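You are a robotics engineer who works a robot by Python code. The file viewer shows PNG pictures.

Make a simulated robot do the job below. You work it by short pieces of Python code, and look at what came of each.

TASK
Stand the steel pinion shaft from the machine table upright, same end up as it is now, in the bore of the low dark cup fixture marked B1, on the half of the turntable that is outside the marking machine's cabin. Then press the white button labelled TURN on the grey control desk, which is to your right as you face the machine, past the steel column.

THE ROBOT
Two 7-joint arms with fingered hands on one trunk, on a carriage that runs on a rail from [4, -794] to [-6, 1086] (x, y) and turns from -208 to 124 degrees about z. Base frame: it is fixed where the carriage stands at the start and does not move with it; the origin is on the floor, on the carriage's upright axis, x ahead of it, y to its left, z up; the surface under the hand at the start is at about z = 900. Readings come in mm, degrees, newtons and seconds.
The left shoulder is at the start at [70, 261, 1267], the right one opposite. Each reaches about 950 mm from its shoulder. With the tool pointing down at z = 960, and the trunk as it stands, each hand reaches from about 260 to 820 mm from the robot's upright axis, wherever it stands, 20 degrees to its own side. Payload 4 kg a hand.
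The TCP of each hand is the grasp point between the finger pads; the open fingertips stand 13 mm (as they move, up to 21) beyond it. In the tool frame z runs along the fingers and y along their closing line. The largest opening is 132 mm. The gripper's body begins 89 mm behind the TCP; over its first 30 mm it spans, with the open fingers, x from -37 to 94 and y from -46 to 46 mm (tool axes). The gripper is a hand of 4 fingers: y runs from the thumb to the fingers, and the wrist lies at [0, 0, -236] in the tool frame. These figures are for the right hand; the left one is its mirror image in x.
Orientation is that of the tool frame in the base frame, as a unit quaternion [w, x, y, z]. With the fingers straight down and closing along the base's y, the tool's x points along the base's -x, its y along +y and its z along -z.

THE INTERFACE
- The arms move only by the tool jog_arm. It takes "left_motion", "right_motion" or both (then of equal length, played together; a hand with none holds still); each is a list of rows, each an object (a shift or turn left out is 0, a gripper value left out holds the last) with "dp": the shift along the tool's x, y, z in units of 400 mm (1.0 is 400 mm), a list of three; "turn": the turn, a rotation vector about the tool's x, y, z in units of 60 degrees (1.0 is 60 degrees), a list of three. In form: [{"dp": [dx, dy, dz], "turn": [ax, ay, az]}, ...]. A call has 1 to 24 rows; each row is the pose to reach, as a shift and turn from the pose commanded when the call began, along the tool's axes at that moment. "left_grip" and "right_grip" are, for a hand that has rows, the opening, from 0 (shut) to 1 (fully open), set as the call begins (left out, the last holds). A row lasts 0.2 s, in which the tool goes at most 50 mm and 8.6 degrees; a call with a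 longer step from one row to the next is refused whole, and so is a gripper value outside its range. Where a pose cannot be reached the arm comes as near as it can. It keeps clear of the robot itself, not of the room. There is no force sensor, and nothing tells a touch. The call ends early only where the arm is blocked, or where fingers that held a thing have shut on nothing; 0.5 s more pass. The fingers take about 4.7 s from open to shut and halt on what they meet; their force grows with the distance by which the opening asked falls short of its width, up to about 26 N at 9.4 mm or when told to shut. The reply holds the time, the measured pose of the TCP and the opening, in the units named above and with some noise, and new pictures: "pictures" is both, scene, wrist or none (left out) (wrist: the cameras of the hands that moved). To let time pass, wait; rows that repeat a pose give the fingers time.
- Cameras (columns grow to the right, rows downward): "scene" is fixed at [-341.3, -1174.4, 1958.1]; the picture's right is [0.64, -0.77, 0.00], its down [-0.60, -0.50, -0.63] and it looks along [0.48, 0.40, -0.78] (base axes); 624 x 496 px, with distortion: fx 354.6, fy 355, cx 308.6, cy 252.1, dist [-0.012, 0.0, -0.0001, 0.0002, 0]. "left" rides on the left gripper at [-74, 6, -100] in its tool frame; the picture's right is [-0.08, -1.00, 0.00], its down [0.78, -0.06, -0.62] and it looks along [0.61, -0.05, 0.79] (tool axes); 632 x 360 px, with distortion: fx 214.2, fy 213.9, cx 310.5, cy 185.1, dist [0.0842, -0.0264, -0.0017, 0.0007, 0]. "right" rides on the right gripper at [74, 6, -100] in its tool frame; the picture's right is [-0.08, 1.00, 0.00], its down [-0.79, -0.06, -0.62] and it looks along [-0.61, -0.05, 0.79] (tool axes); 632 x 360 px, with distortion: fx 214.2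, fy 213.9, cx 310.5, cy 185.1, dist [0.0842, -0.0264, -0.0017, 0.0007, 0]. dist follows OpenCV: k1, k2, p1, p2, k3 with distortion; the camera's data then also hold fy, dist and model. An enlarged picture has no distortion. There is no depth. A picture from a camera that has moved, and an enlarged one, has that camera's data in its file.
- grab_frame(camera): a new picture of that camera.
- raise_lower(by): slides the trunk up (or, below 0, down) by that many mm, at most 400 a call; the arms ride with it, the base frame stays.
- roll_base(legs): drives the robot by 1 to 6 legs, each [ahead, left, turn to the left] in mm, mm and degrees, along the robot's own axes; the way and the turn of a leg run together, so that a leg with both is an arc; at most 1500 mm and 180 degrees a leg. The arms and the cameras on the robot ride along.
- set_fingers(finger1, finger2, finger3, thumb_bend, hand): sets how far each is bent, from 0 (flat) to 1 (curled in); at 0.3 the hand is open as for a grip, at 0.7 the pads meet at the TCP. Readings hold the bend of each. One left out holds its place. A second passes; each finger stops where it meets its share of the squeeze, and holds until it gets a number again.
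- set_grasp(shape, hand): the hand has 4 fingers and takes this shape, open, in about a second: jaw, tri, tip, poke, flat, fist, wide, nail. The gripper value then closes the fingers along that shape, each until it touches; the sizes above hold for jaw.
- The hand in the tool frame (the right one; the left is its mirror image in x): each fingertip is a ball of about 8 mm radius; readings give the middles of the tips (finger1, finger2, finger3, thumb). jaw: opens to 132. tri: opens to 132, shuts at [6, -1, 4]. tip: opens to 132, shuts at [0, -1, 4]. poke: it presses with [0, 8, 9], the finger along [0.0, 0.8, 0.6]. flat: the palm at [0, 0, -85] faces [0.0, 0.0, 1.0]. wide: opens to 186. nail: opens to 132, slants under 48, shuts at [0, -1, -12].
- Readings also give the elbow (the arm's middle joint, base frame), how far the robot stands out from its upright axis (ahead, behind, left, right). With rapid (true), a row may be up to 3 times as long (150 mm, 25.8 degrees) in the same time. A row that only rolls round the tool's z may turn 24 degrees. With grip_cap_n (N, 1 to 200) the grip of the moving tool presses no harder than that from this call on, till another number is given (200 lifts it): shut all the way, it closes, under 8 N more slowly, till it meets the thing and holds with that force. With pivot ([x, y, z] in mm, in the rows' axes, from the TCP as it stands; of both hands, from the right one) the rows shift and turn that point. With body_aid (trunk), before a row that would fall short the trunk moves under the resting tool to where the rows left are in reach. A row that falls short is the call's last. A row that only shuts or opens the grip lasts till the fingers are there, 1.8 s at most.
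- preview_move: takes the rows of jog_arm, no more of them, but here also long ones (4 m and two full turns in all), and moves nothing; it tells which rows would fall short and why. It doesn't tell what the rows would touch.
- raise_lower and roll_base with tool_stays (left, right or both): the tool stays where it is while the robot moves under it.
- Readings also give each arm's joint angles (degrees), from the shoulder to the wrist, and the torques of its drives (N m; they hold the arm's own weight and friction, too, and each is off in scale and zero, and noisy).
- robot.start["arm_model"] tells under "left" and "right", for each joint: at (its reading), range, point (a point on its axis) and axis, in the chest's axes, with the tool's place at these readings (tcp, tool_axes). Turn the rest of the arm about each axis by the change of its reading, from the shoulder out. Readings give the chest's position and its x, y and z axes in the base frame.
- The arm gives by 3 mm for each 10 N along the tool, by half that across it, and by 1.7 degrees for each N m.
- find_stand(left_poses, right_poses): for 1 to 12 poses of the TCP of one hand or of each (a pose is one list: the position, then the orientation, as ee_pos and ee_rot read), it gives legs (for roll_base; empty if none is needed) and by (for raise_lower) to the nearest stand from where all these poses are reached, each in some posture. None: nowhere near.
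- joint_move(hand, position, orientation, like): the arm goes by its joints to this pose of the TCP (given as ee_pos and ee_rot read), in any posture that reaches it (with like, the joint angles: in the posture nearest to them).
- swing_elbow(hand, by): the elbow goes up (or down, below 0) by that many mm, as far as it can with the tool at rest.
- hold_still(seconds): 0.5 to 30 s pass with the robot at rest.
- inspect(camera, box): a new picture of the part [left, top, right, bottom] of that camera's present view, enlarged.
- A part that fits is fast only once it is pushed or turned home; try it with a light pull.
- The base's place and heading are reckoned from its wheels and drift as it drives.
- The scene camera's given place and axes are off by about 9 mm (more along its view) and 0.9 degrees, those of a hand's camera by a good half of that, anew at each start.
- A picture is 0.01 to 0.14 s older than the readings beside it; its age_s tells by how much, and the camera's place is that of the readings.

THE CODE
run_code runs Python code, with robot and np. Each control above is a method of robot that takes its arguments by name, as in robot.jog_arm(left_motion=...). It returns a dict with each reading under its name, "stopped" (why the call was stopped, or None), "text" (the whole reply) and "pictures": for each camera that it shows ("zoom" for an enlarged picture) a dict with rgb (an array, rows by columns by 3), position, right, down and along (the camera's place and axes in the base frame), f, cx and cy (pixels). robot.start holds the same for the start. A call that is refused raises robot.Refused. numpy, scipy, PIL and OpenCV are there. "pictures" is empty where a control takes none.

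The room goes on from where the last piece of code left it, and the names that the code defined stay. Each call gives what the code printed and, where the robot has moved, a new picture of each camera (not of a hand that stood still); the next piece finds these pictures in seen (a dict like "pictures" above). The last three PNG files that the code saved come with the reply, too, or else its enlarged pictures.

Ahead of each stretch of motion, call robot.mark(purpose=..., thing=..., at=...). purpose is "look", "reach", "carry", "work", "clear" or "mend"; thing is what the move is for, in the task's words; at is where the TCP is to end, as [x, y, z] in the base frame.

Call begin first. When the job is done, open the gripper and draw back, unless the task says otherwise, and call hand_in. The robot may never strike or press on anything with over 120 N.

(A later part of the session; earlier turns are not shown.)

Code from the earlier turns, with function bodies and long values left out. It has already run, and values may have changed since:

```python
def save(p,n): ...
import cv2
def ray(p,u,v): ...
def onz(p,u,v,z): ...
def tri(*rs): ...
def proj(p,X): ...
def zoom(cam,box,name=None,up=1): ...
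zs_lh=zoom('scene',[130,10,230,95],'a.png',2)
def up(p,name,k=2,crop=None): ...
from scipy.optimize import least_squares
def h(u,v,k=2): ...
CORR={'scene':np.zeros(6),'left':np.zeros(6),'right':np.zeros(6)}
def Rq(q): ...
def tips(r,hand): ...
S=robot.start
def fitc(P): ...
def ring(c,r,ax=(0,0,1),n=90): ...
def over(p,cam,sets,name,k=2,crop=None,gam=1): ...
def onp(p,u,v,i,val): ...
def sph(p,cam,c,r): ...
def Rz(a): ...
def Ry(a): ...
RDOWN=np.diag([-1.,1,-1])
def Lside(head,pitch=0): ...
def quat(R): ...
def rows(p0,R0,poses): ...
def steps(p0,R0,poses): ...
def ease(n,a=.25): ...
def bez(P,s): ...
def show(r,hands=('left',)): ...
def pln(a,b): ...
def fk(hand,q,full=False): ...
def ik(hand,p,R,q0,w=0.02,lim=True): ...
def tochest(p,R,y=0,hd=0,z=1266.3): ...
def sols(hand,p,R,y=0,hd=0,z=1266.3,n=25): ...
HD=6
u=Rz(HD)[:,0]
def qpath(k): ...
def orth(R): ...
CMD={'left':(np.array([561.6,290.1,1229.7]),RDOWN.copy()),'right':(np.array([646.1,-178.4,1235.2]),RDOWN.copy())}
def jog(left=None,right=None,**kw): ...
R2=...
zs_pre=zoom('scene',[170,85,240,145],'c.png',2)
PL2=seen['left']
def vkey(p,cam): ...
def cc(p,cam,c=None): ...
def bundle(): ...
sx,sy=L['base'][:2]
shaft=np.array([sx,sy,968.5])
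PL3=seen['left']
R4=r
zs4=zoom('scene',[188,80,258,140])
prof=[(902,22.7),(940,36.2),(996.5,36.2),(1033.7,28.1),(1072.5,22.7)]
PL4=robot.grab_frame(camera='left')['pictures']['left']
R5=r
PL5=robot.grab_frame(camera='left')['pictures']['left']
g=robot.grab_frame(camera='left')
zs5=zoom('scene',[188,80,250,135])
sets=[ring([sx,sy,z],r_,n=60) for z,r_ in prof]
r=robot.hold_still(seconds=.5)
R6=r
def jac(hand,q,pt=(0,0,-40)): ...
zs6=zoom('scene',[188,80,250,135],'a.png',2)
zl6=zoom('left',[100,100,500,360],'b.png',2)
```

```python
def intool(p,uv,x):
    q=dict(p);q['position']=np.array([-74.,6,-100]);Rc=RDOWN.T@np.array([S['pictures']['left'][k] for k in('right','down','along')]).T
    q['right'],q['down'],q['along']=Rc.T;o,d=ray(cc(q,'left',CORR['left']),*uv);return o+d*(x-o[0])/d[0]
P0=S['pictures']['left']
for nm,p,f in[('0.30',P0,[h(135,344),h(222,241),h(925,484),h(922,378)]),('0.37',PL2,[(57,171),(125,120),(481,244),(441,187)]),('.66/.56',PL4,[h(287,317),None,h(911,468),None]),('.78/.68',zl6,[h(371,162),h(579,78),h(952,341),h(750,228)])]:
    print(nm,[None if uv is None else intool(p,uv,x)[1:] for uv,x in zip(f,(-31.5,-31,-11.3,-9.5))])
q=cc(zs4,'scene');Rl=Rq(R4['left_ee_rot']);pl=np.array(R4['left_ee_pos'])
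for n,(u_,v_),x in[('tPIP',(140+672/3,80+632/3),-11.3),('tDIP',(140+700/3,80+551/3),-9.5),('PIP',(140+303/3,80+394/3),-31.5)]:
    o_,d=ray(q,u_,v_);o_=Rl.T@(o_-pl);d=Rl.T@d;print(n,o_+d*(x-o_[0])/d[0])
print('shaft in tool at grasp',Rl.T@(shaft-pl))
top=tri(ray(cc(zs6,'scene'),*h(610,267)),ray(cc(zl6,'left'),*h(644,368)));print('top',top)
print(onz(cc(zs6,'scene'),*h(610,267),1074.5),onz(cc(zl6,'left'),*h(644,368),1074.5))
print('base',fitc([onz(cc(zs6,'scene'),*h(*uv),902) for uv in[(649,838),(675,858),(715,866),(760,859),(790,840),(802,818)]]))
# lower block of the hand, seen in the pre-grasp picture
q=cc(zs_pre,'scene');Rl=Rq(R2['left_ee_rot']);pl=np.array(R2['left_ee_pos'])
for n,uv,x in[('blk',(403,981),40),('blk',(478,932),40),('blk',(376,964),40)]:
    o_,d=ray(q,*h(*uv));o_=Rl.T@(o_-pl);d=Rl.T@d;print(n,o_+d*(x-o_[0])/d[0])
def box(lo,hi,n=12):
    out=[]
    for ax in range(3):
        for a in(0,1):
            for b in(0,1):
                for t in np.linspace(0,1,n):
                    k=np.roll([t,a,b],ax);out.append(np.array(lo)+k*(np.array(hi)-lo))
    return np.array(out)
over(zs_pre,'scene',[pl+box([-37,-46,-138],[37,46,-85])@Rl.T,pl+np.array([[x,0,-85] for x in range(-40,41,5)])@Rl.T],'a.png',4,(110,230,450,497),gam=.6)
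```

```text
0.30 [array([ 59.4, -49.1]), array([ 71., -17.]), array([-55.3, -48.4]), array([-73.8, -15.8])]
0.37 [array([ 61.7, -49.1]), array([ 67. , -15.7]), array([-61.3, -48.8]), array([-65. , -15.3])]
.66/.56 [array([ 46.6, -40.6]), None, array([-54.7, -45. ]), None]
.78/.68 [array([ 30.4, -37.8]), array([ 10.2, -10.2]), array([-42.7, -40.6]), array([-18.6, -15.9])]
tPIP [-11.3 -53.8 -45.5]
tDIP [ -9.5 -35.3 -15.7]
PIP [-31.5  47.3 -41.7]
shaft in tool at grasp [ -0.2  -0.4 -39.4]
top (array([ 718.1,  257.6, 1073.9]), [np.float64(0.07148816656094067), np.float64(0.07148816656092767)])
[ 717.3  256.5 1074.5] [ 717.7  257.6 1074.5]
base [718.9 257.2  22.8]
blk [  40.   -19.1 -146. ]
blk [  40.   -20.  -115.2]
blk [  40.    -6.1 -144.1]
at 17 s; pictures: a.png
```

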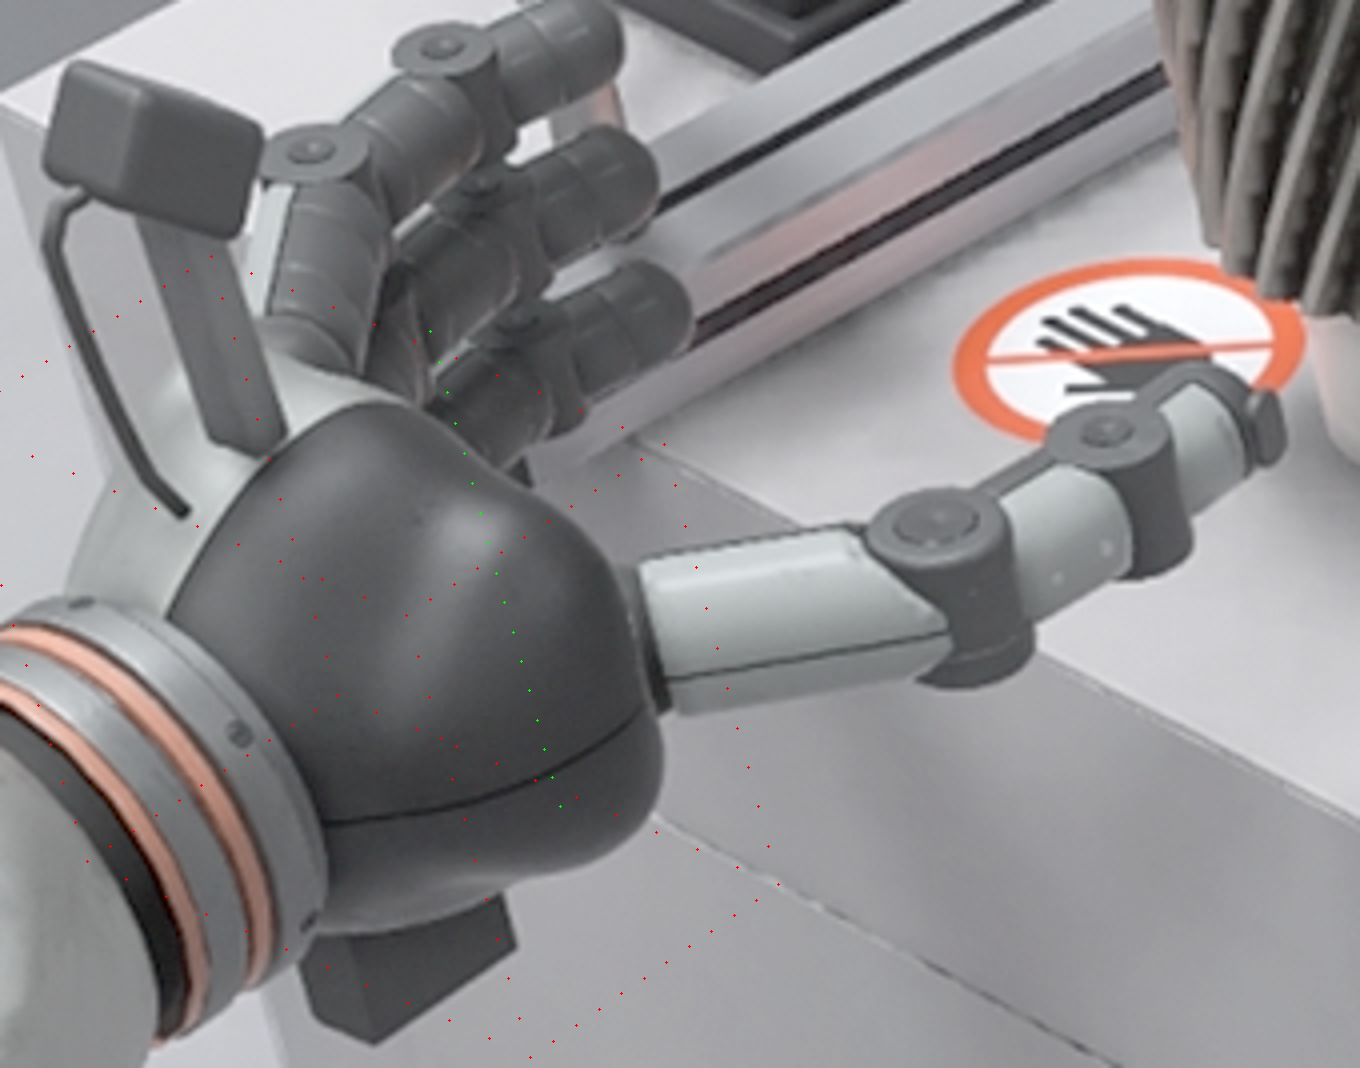

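```python
def toolray(p,r,uv):
    o_,d=ray(cc(p,'scene'),*uv);Rl=Rq(r['left_ee_rot']);return Rl.T@(o_-np.array(r['left_ee_pos'])),Rl.T@d
print('block',tri(toolray(zs_lh,S,h(420,401)),toolray(zs_pre,R2,h(403,981))),tri(toolray(zs_lh,S,h(441,492)),toolray(zs_pre,R2,h(478,932))))
shaft=np.array([718.8,257.3,968.]);gr=shaft+46.5*u
robot.mark(purpose='mend',thing='steel pinion shaft',at=[float(v) for v in gr])
r=jog(left=[CMD['left']],left_grip=.78);show(r);R7=r
zs7=zoom('scene',[188,80,250,135]);zl7=zoom('left',[100,100,500,360])
sets=[ring([shaft[0],shaft[1],z],r_,n=60) for z,r_ in prof]
over(zs7,'scene',sets,'a.png',2);over(zl7,'left',sets,'b.png',2)
```

```text
block (array([  51.7,   -4.5, -134.3]), [np.float64(0.7596227523383667), np.float64(0.7596227523382907)]) (array([  52.9,   -3.7, -103.1]), [np.float64(0.28532784942854955), np.float64(0.2853278494284626)])
t 18.8 stopped None base [1.1, -2.3, -0.0] chest [-0.0, 0.1, 1168.6]
left [763.0, 265.2, 1058.3] x [-0.003, -0.0, -1.0] z [0.995, 0.105, -0.003] w 102.8 bend [0.39, 0.39, 0.39, 0.39]
 q [88.0, 46.3, -114.7, 103.8, -19.0, -68.0, -152.9] tau [17.13, 2.04, 6.34, 1.04, -0.41, -0.83, 0.24] elbow [347.2, 509.9, 1146.2] tips [[-22.1, 59.1, 4.7], [-0.1, 59.2, 5.9], [22.9, 58.7, 5.4], [-0.7, -61.0, 3.8]]
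at 19 s; pictures: scene, left, a.png, b.png
```

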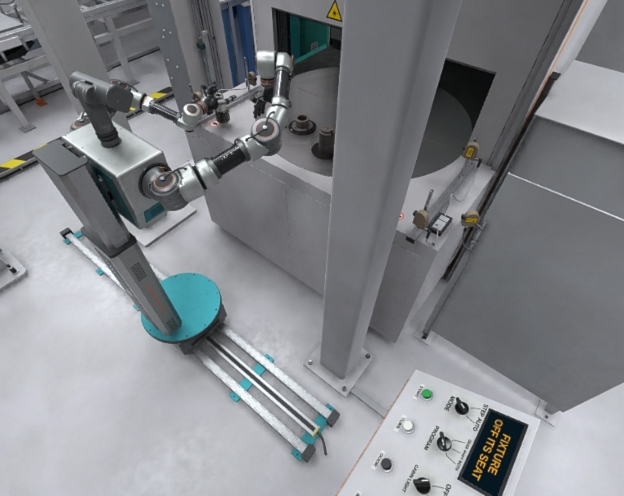

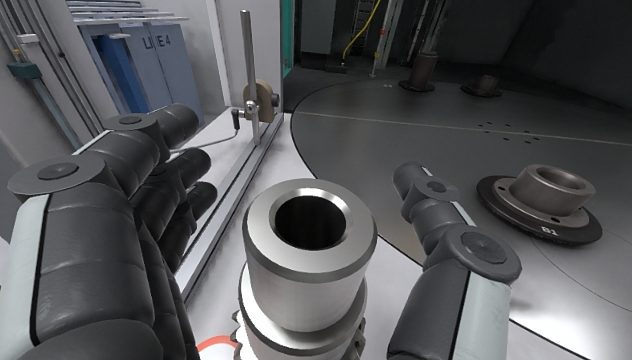

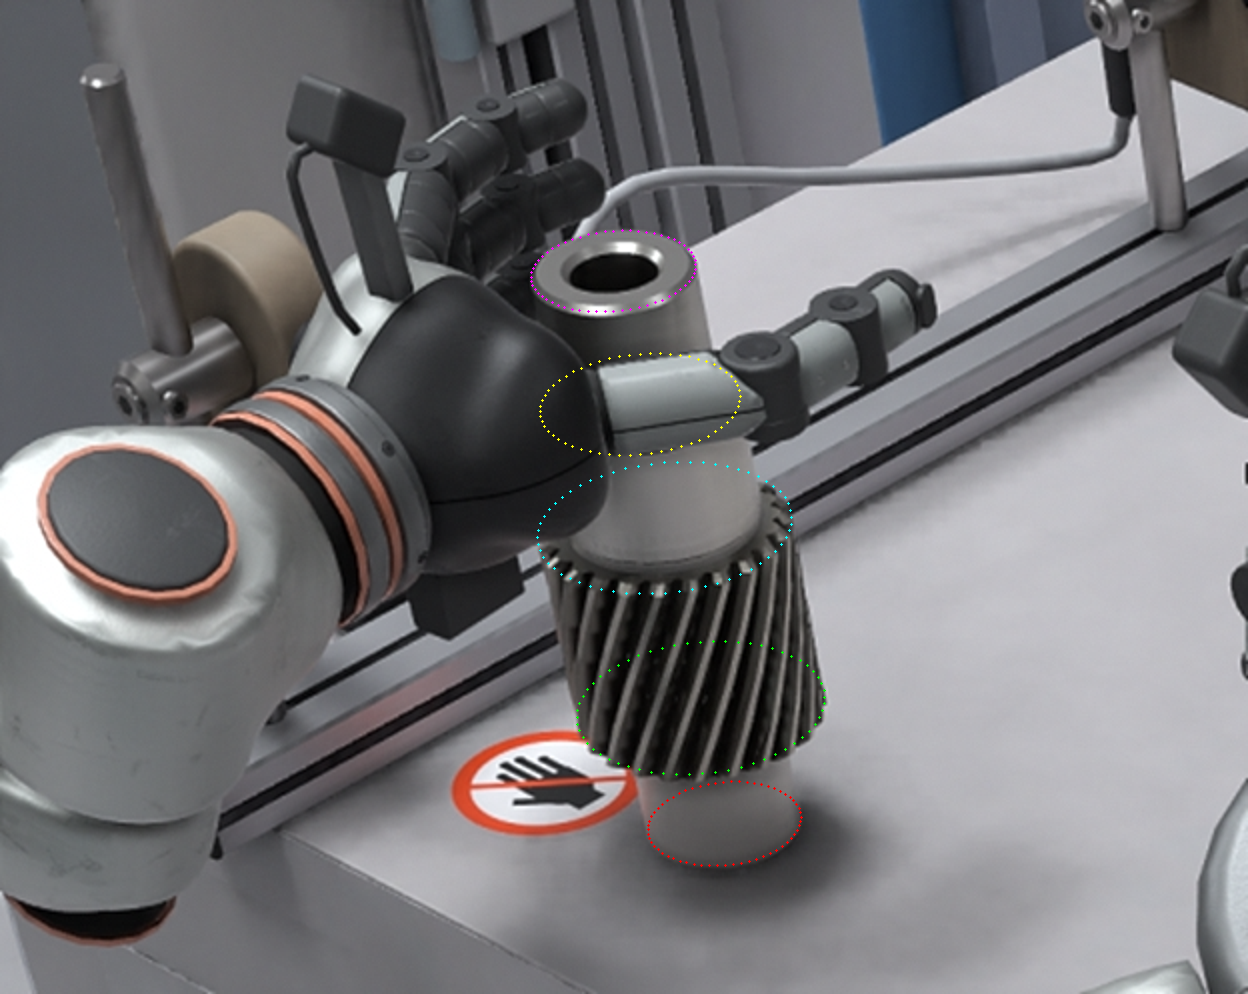

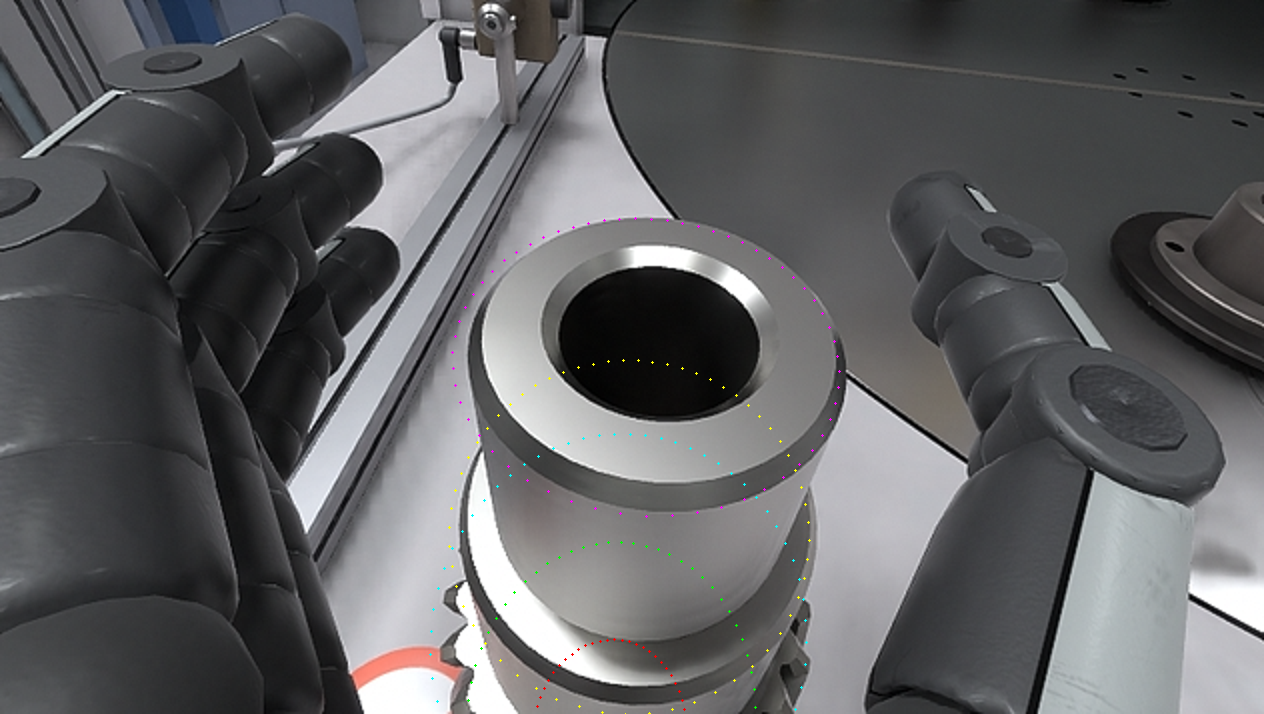

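```python
shaft=np.array([718.8,257.0,968.]);gr=shaft+46.5*u
p0=CMD['left'][0]
P=bez([p0,shaft+36*u+[0,0,65],shaft+34*u+[0,0,10],gr],ease(7,.4))
r=jog(left=[(p,Lside(HD)) for p in P]);show(r)
if not r['stopped']:
    r=jog(left=[CMD['left']],left_grip=0);show(r);R8=r
zs8=zoom('scene',[188,80,250,135]);over(zs8,'scene',sets,'a.png',2)
PL8=robot.grab_frame(camera='left')['pictures']['left'];up(PL8,'b.png')
```

```text
t 20.5 stopped None base [1.1, -2.3, -0.0] chest [0.6, 0.8, 1167.1]
left [765.4, 261.1, 967.5] x [0.0, 0.0, -1.0] z [0.995, 0.102, 0.0] w 103.2 bend [0.39, 0.39, 0.39, 0.39]
 q [80.3, 42.3, -118.1, 95.3, -27.0, -68.9, -143.8] tau [17.77, 3.32, 5.78, 1.38, -0.21, -0.93, 0.19] elbow [358.8, 493.8, 1101.1] tips [[-22.1, 59.1, 4.7], [-0.1, 59.2, 5.9], [22.9, 58.7, 5.4], [-0.7, -61.0, 3.8]]
t 24.2 stopped None base [1.1, -2.3, -0.0] chest [0.5, 0.9, 1167.1]
left [765.3, 261.5, 968.0] x [0.0, 0.0, -1.0] z [0.995, 0.102, 0.0] w 30.0 bend [0.68, 0.68, 0.68, 0.59]
 q [80.4, 42.4, -118.1, 95.4, -27.0, -68.7, -143.9] tau [17.28, 2.6, 5.64, 1.09, -0.3, -1.06, 0.21] elbow [359.0, 492.1, 1103.7] tips [[-23.0, 14.1, 1.8], [0.0, 13.6, 2.5], [22.3, 13.8, 2.4], [0.1, -22.4, 1.8]]
at 24 s; pictures: scene, left, a.png, b.png
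```

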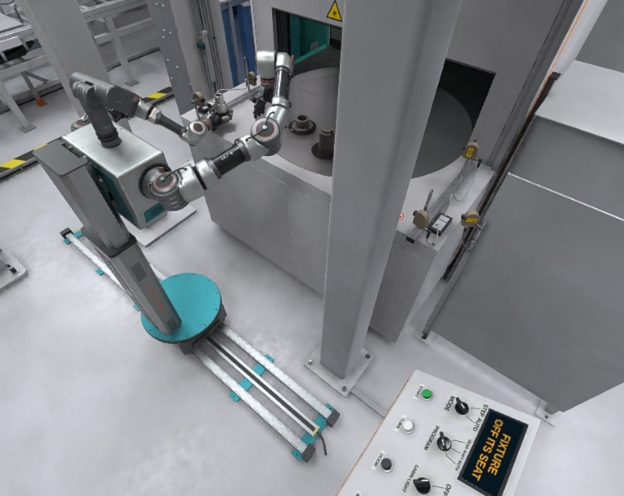

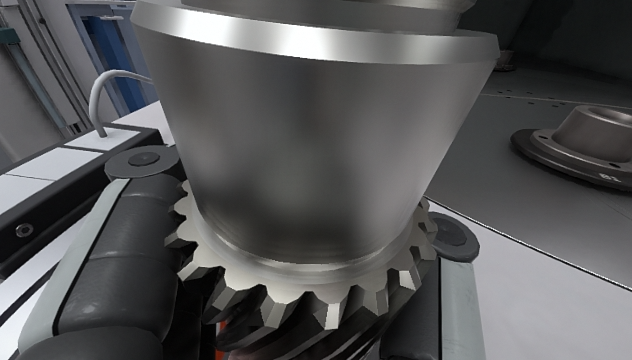

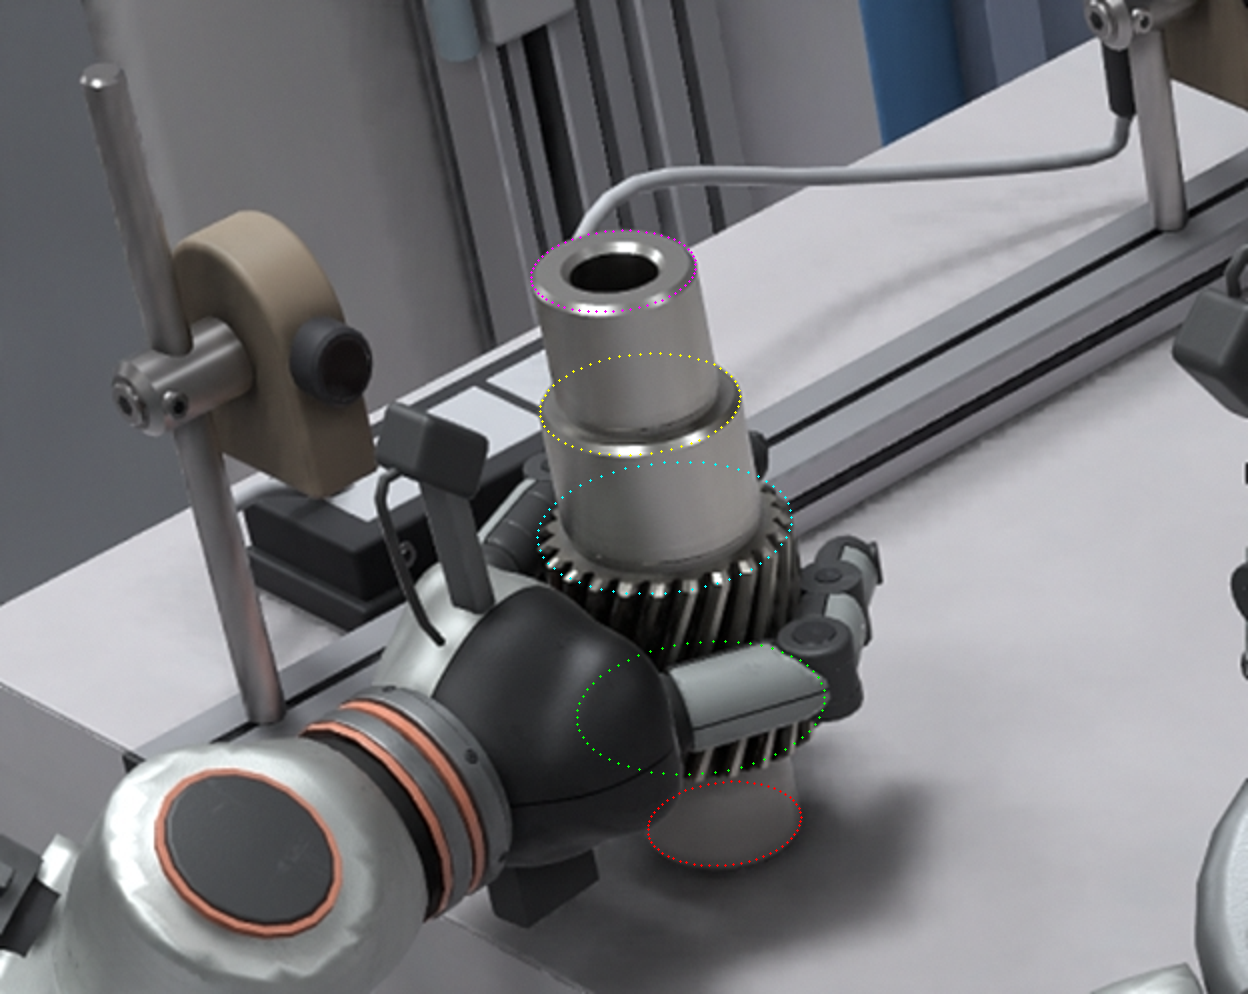

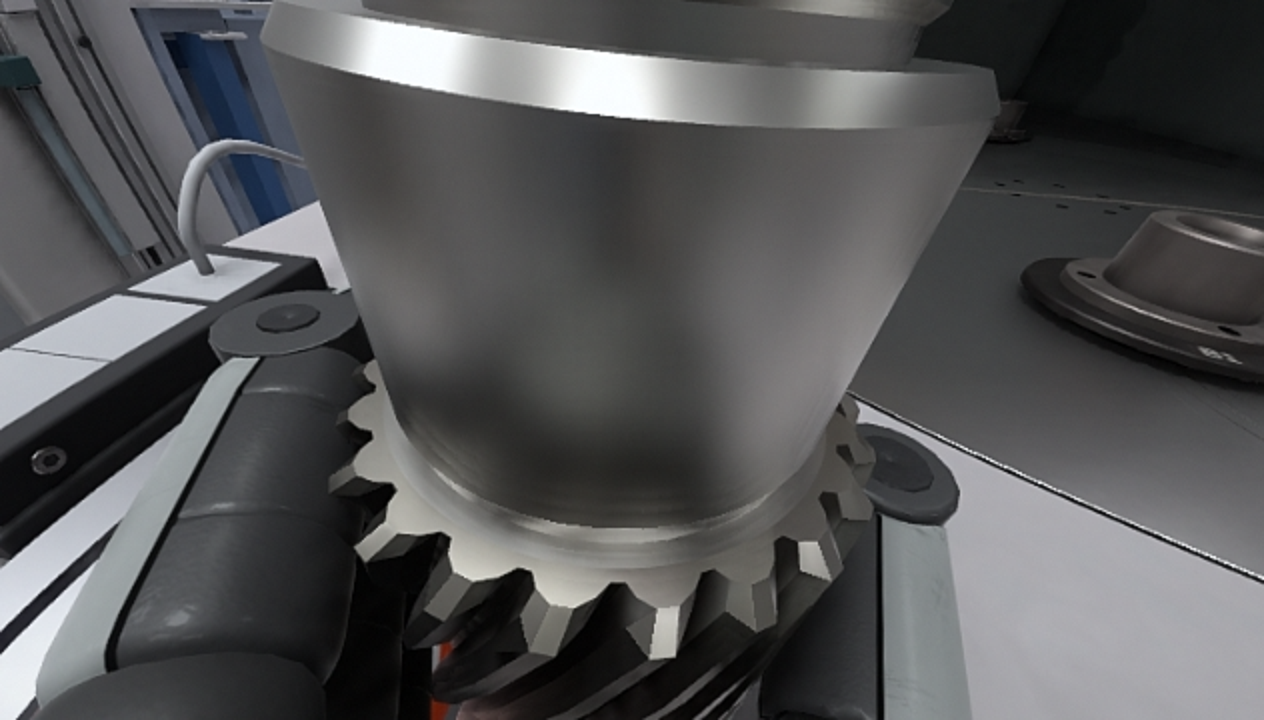

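```python
robot.mark(purpose='carry',thing='steel pinion shaft',at=[1007.,-99.,990.])
r=jog(left=[(gr+[0,0,k],Lside(HD)) for k in (1.5,3,4.5,6,8,10,12)]);show(r);R9=r
zs9=zoom('scene',[188,80,250,135]);over(zs9,'scene',sets,'a.png',2)
PL9=robot.grab_frame(camera='left')['pictures']['left'];up(PL9,'b.png')
```

```text
t 26.1 stopped None base [1.1, -2.3, -0.0] chest [3.4, 0.5, 1167.8]
left [766.2, 261.9, 973.1] x [0.031, 0.003, -1.0] z [0.994, 0.103, 0.031] w 29.8 bend [0.67, 0.68, 0.67, 0.59]
 q [80.2, 42.3, -117.8, 95.1, -28.7, -69.7, -143.4] tau [33.16, 2.73, 17.48, 0.6, -3.77, -4.25, 0.28] elbow [358.3, 491.3, 1103.3] tips [[-22.9, 13.8, 2.3], [0.0, 13.6, 2.5], [23.2, 13.9, 3.3], [0.1, -22.4, 1.8]]
at 26 s; pictures: scene, right, left, a.png, b.png
```

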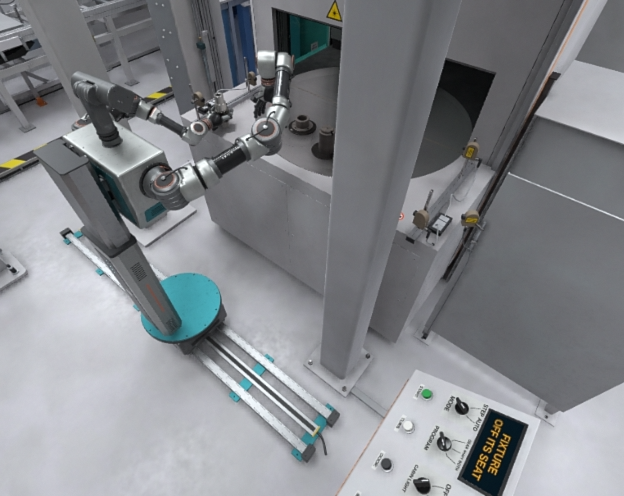

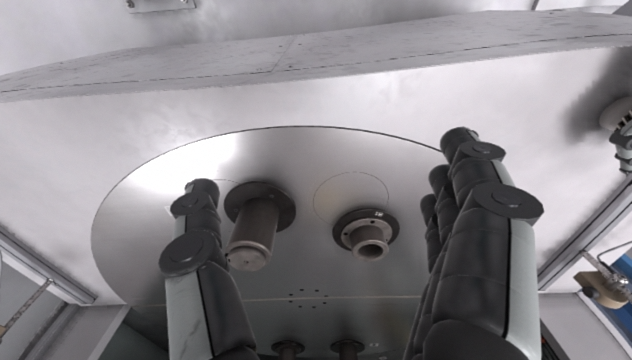

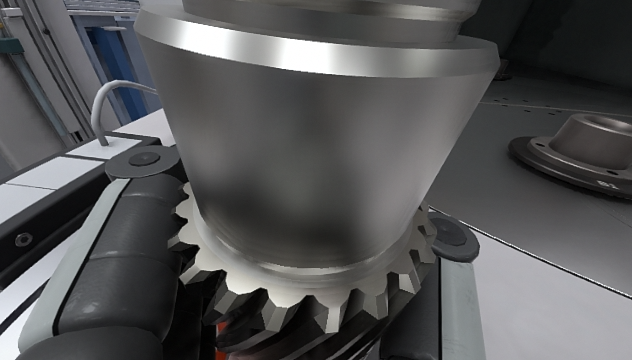

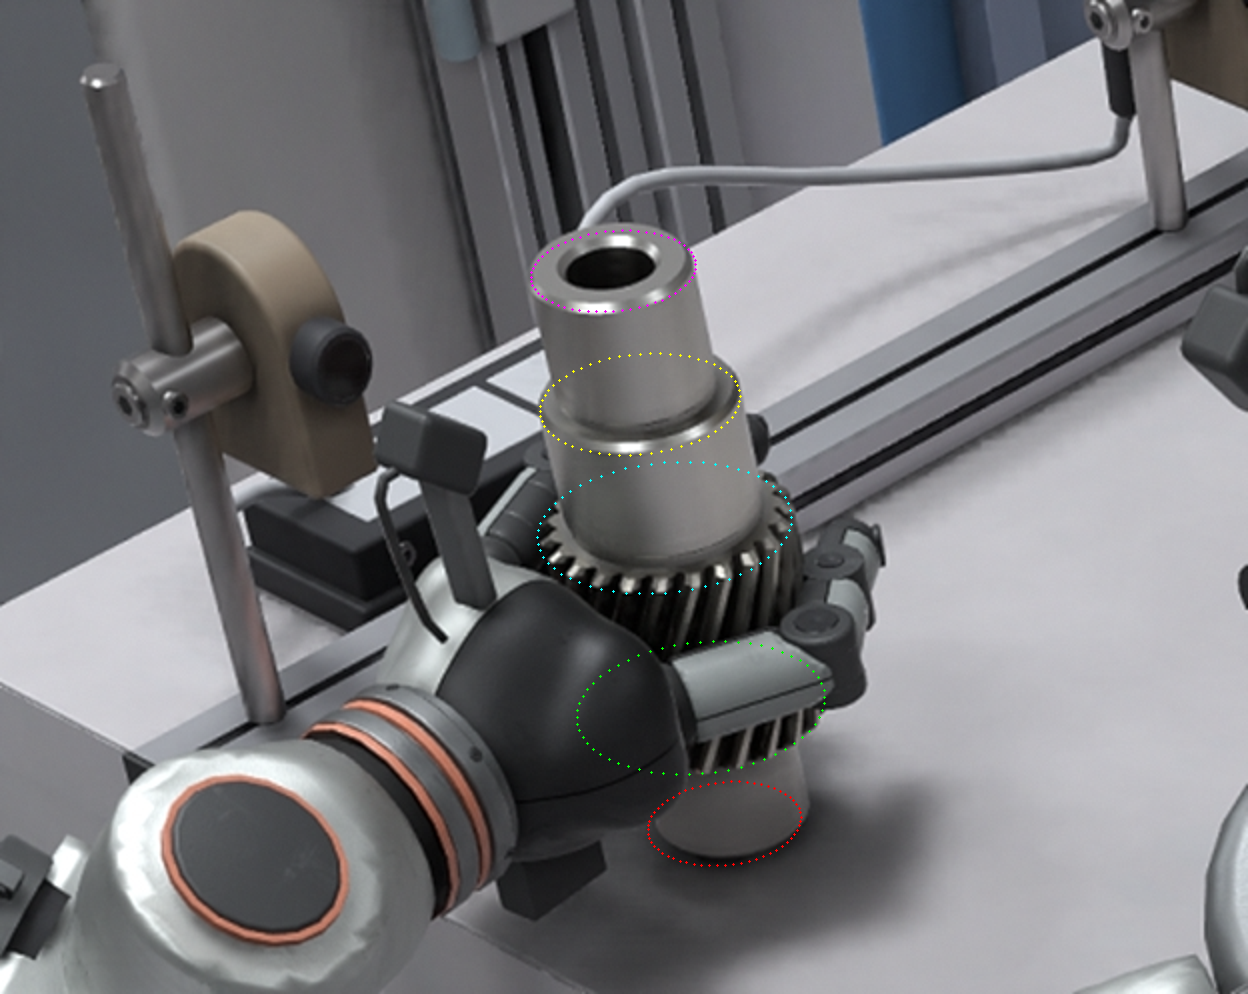

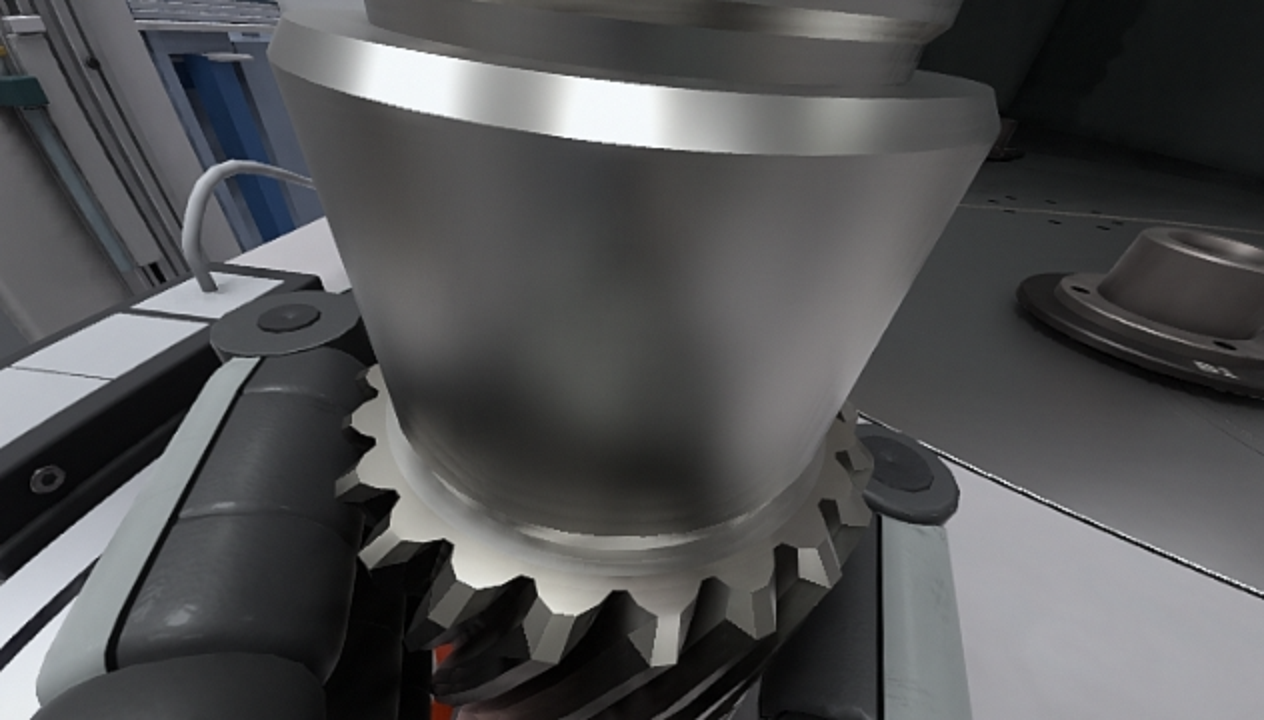

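```python
r=jog(left=[(gr+[0,0,k],Lside(HD)) for k in (14,18,23,28,32,34)]);show(r);R10=r
zs10=zoom('scene',[188,80,250,135]);over(zs10,'scene',sets,'a.png',2)
PL10=robot.grab_frame(camera='left')['pictures']['left'];up(PL10,'b.png')
def edge(p):
    g=p['rgb'][20:130,300:312].astype(float).mean((1,2));d=np.diff(g);i=np.argmin(d);w=-d[i-1:i+2];return 20+i+.5+(w[2]-w[0])/w.sum()
print([edge(p) for p in(PL8,PL9,PL10)])
```

```text
t 28.4 stopped None base [1.1, -2.3, -0.0] chest [3.3, 0.5, 1167.8]
left [764.4, 262.5, 1002.9] x [0.0, -0.001, -1.0] z [0.994, 0.109, -0.0] w 29.8 bend [0.67, 0.68, 0.67, 0.59]
 q [83.2, 44.0, -116.6, 99.6, -24.0, -69.4, -147.8] tau [33.3, 2.64, 17.8, 0.4, -4.1, -3.72, 0.31] elbow [354.1, 501.3, 1116.1] tips [[-22.9, 13.8, 2.3], [0.0, 13.6, 2.5], [23.2, 13.9, 3.3], [0.1, -22.4, 1.8]]
[np.float64(57.70104549307714), np.float64(71.29748427672956), np.float64(72.19475027924047)]
at 28 s; pictures: scene, left, a.png, b.png
```

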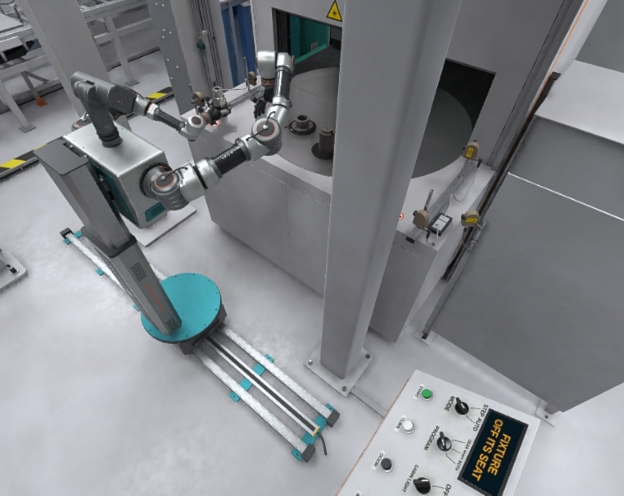

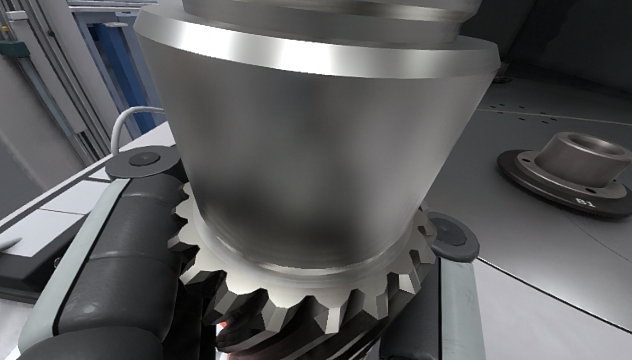

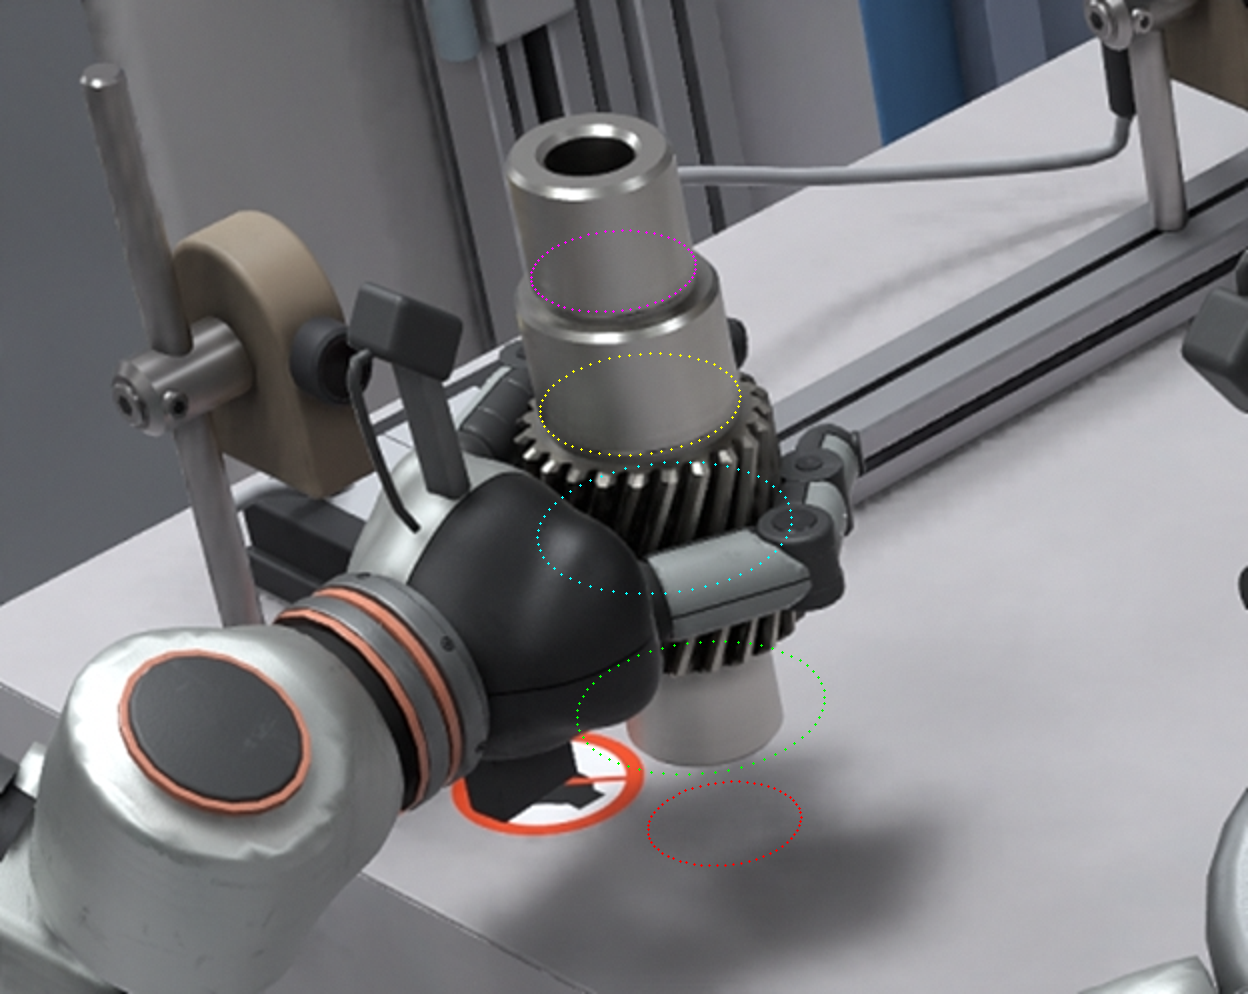

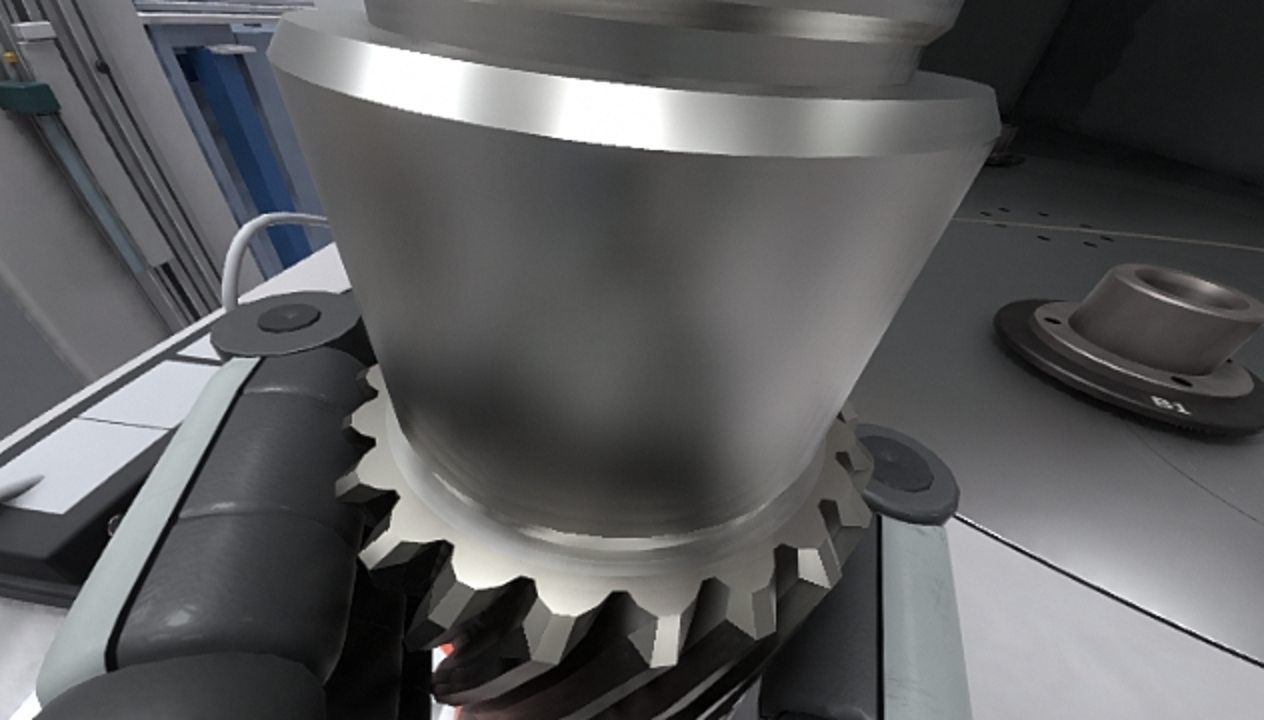

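```python
zl_cup10=zoom('left',[485,120,632,230])
r=robot.roll_base(legs=[[0,0,-30]]);show(r,('left','right'));R11=r
PL11=robot.grab_frame(camera='left')['pictures']['left'];print(edge(PL11))
print(r['chest axes'])
print(robot.preview_move(left_motion=[{'dp':[0,0,0]}],right_motion=[{'dp':[0,0,0]}])['text']);print(tips(r,'left'),tips(r,'right'))
```

```text
t 30.8 stopped None base [1.0, -1.0, -30.1] chest [3.2, -0.2, 1166.6]
left [794.4, -155.5, 1001.4] x [-0.008, -0.004, -1.0] z [0.911, -0.412, -0.006] w 29.8 bend [0.67, 0.68, 0.67, 0.59]
 q [83.2, 44.2, -116.5, 99.6, -23.9, -68.8, -147.7] tau [33.61, 2.97, 17.9, 0.72, -4.19, -3.62, 0.33] elbow [556.3, 256.1, 1115.6] tips [[-22.9, 13.8, 2.3], [0.0, 13.6, 2.5], [23.2, 13.9, 3.3], [0.1, -22.4, 1.8]]
right [474.1, -478.0, 1133.1] x [-0.866, 0.5, 0.002] z [-0.002, 0.001, -1.0] w 132.2 bend [0.3, 0.3, 0.3, 0.3]
 q [101.7, 23.4, -74.8, 57.4, -91.6, 112.4, 125.1] tau [24.68, 1.04, 6.77, -0.44, 0.78, 0.04, -0.05] elbow [167.9, -538.1, 1244.9] tips [[23.3, 73.6, 5.1], [-0.4, 74.0, 4.4], [-23.3, 73.7, 4.4], [0.6, -74.7, 3.9]]
72.30359077542177
[[0.8659, -0.5001, -0.0033], [0.5001, 0.8659, -0.0014], [0.0036, -0.0004, 1.0]]
every row is in reach
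left fingertips at the last pose, as now bent (base frame): [[802.0, -144.0, 1025.0], [801.0, -144.0, 1002.0], [802.0, -144.0, 979.0], [785.0, -177.0, 1002.0]]
right fingertips at the last pose, as now bent (base frame): [[487.0, -402.0, 1130.0], [507.0, -414.0, 1130.0], [527.0, -425.0, 1130.0], [433.0, -543.0, 1131.0]]
[[ 802.4 -143.8 1024.2]
 [ 802.3 -144.1 1001.3]
 [ 802.9 -144.3  978.1]
 [ 786.8 -176.7 1001.4]] [[ 490.7 -402.6 1128. ]
 [ 511.5 -414.1 1128.7]
 [ 531.1 -425.8 1128.6]
 [ 436.2 -542.4 1129.2]]
at 31 s; pictures: scene, right, left, 076_zoom.png
```

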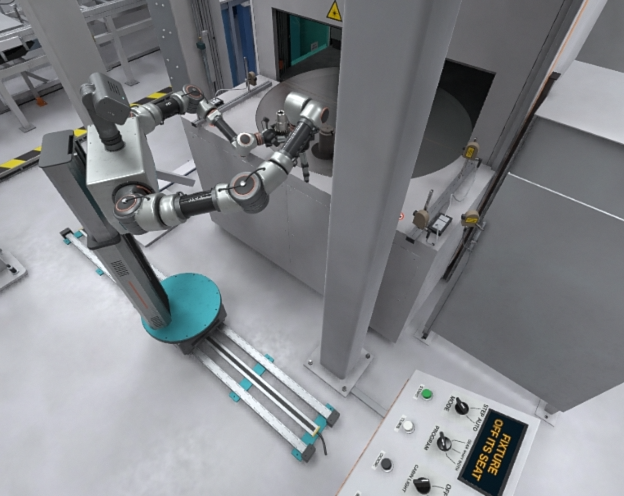

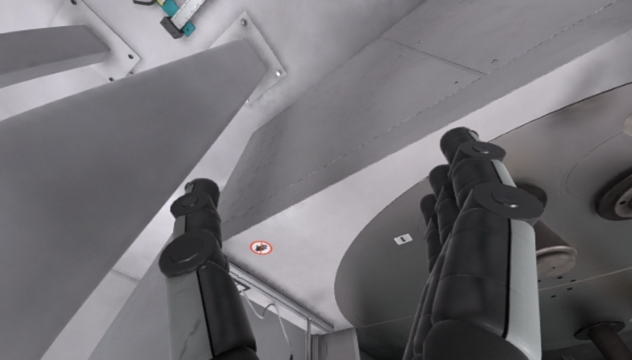

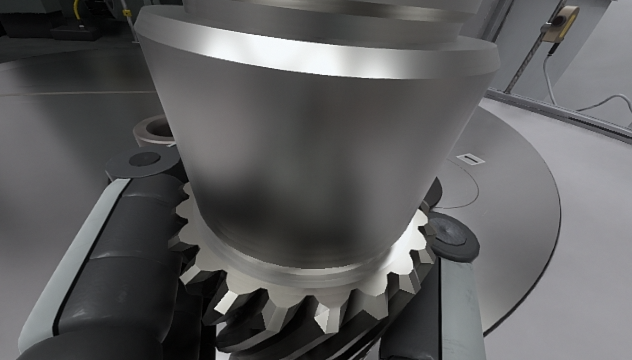

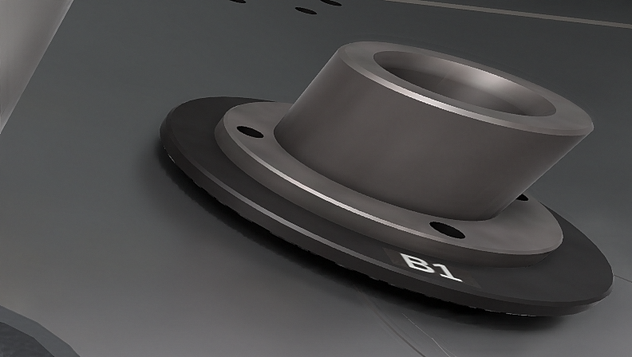

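```python
from scipy.ndimage import map_coordinates
def toolcam(p):
    q=dict(p);q['position']=np.array([-74.,6,-100]);Rc=RDOWN.T@np.array([P0[k] for k in('right','down','along')]).T
    q['right'],q['down'],q['along']=Rc.T;return cc(q,'left',CORR['left'])
def snap(p,uv,n,w=3):
    t=np.arange(-w,w+.01,.1);c=np.array(uv)+np.outer(t,n)
    g=np.array([map_coordinates(cv2.GaussianBlur(p['rgb'][...,k].astype(float),(0,0),.8),[c[:,1],c[:,0]],order=3,mode='nearest') for k in range(3)])
    d=np.linalg.norm(np.gradient(g,axis=1),axis=0);i=np.argmax(d);return c[i],d[i]*10
def line(p,a,b,m=14):
    a,b=np.array(a),np.array(b);d=(b-a)/np.linalg.norm(b-a);n=np.array([-d[1],d[0]])
    o_=[snap(p,a+(b-a)*k,n) for k in np.linspace(.05,.95,m)];return [c for c,s_ in o_ if s_>8]
def inhand(p,l,r_,ch,teeth):
    q=toolcam(p);E=[ray(q,*c) for c in line(p,*[h(*x) for x in l])+line(p,*[h(*x) for x in r_])]
    Cc=[ray(q,*snap(p,h(*c),[0,1])[0]) for c in ch];T=[ray(q,*h(*c)) for c in teeth]
    def f(x):
        b=x[:3];a=np.array([-1,x[3],x[4]]);a/=np.linalg.norm(a);o_=[]
        for c,d in E: n=np.cross(d,a);o_.append(abs((c-b)@n)/np.linalg.norm(n)-28.1)
        for c,d in Cc:   # height of the near hit on the 28.1 mm cylinder
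            w=c-b;wp=w-a*(w@a);dp=d-a*(d@a);B=wp@dp;t=(-B-np.sqrt(max(B*B-(dp@dp)*(wp@wp-28.1**2),0)))/(dp@dp);o_.append((w+t*d)@a-133.7)
        for c,d in T:
            t=(96.5-(c-b)@a)/(d@a);o_.append(np.linalg.norm(c+t*d-b-96.5*a)-x[5])
        return o_
    s=least_squares(f,[68,0,-46,0,0,36],loss='soft_l1',f_scale=.1);print(len(E),np.round(s.x[:3],2).tolist(),np.round(np.degrees(s.x[3:5]),2).tolist(),round(s.x[5],2),np.abs(s.fun).mean().round(3));return s.x
h8=inhand(PL8,[(262,38),(355,295)],[(998,107),(850,385)],[(360,82),(450,97),(560,111),(660,121),(760,128)],[(365,563),(407,622),(545,656),(663,658),(765,630),(820,580)])
h10=inhand(PL10,[(268,55),(355,295)],[(1000,128),(850,395)],[(370,105),(450,121),(560,139),(660,150),(760,157)],[(370,568),(412,627),(548,663),(665,665),(765,637),(820,587)])
h11=inhand(PL11,[(268,55),(355,295)],[(1000,128),(850,395)],[(370,105),(450,121),(560,139),(660,150),(760,157)],[(370,568),(412,627),(548,663),(665,665),(765,637),(820,587)])
print('true at grasp',Rq(R8['left_ee_rot']).T@(np.array([718.8,257.1,900])-R8['left_ee_pos']))
def shaftsets(b,a): return [ring(b+a*(z-900),r_,ax=a,n=60) for z,r_ in prof]
bt=np.array([68,-.1,-46.6])+(h10-h8)[:3];at=np.array([-1,*(h10-h8)[3:5]]);at/=np.linalg.norm(at);print(bt,at.round(4).tolist())
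Rl=Lside(HD);over(zs10,'scene',shaftsets(np.array(R10['left_ee_pos'])+Rl@bt,Rl@at),'a.png',3,(200,40,460,400))
```

```text
21 [68.43, 0.84, -48.87] [-0.67, 1.22] 35.69 0.096
21 [68.78, 0.14, -46.62] [-0.48, -0.04] 35.92 0.087
24 [68.79, 0.04, -46.56] [-0.43, -0.08] 35.91 0.09
true at grasp [ 68.    0.4 -46.7]
[ 68.4  -0.8 -44.4] [-0.9998, 0.0033, -0.0219]
at 31 s; pictures: a.png
```

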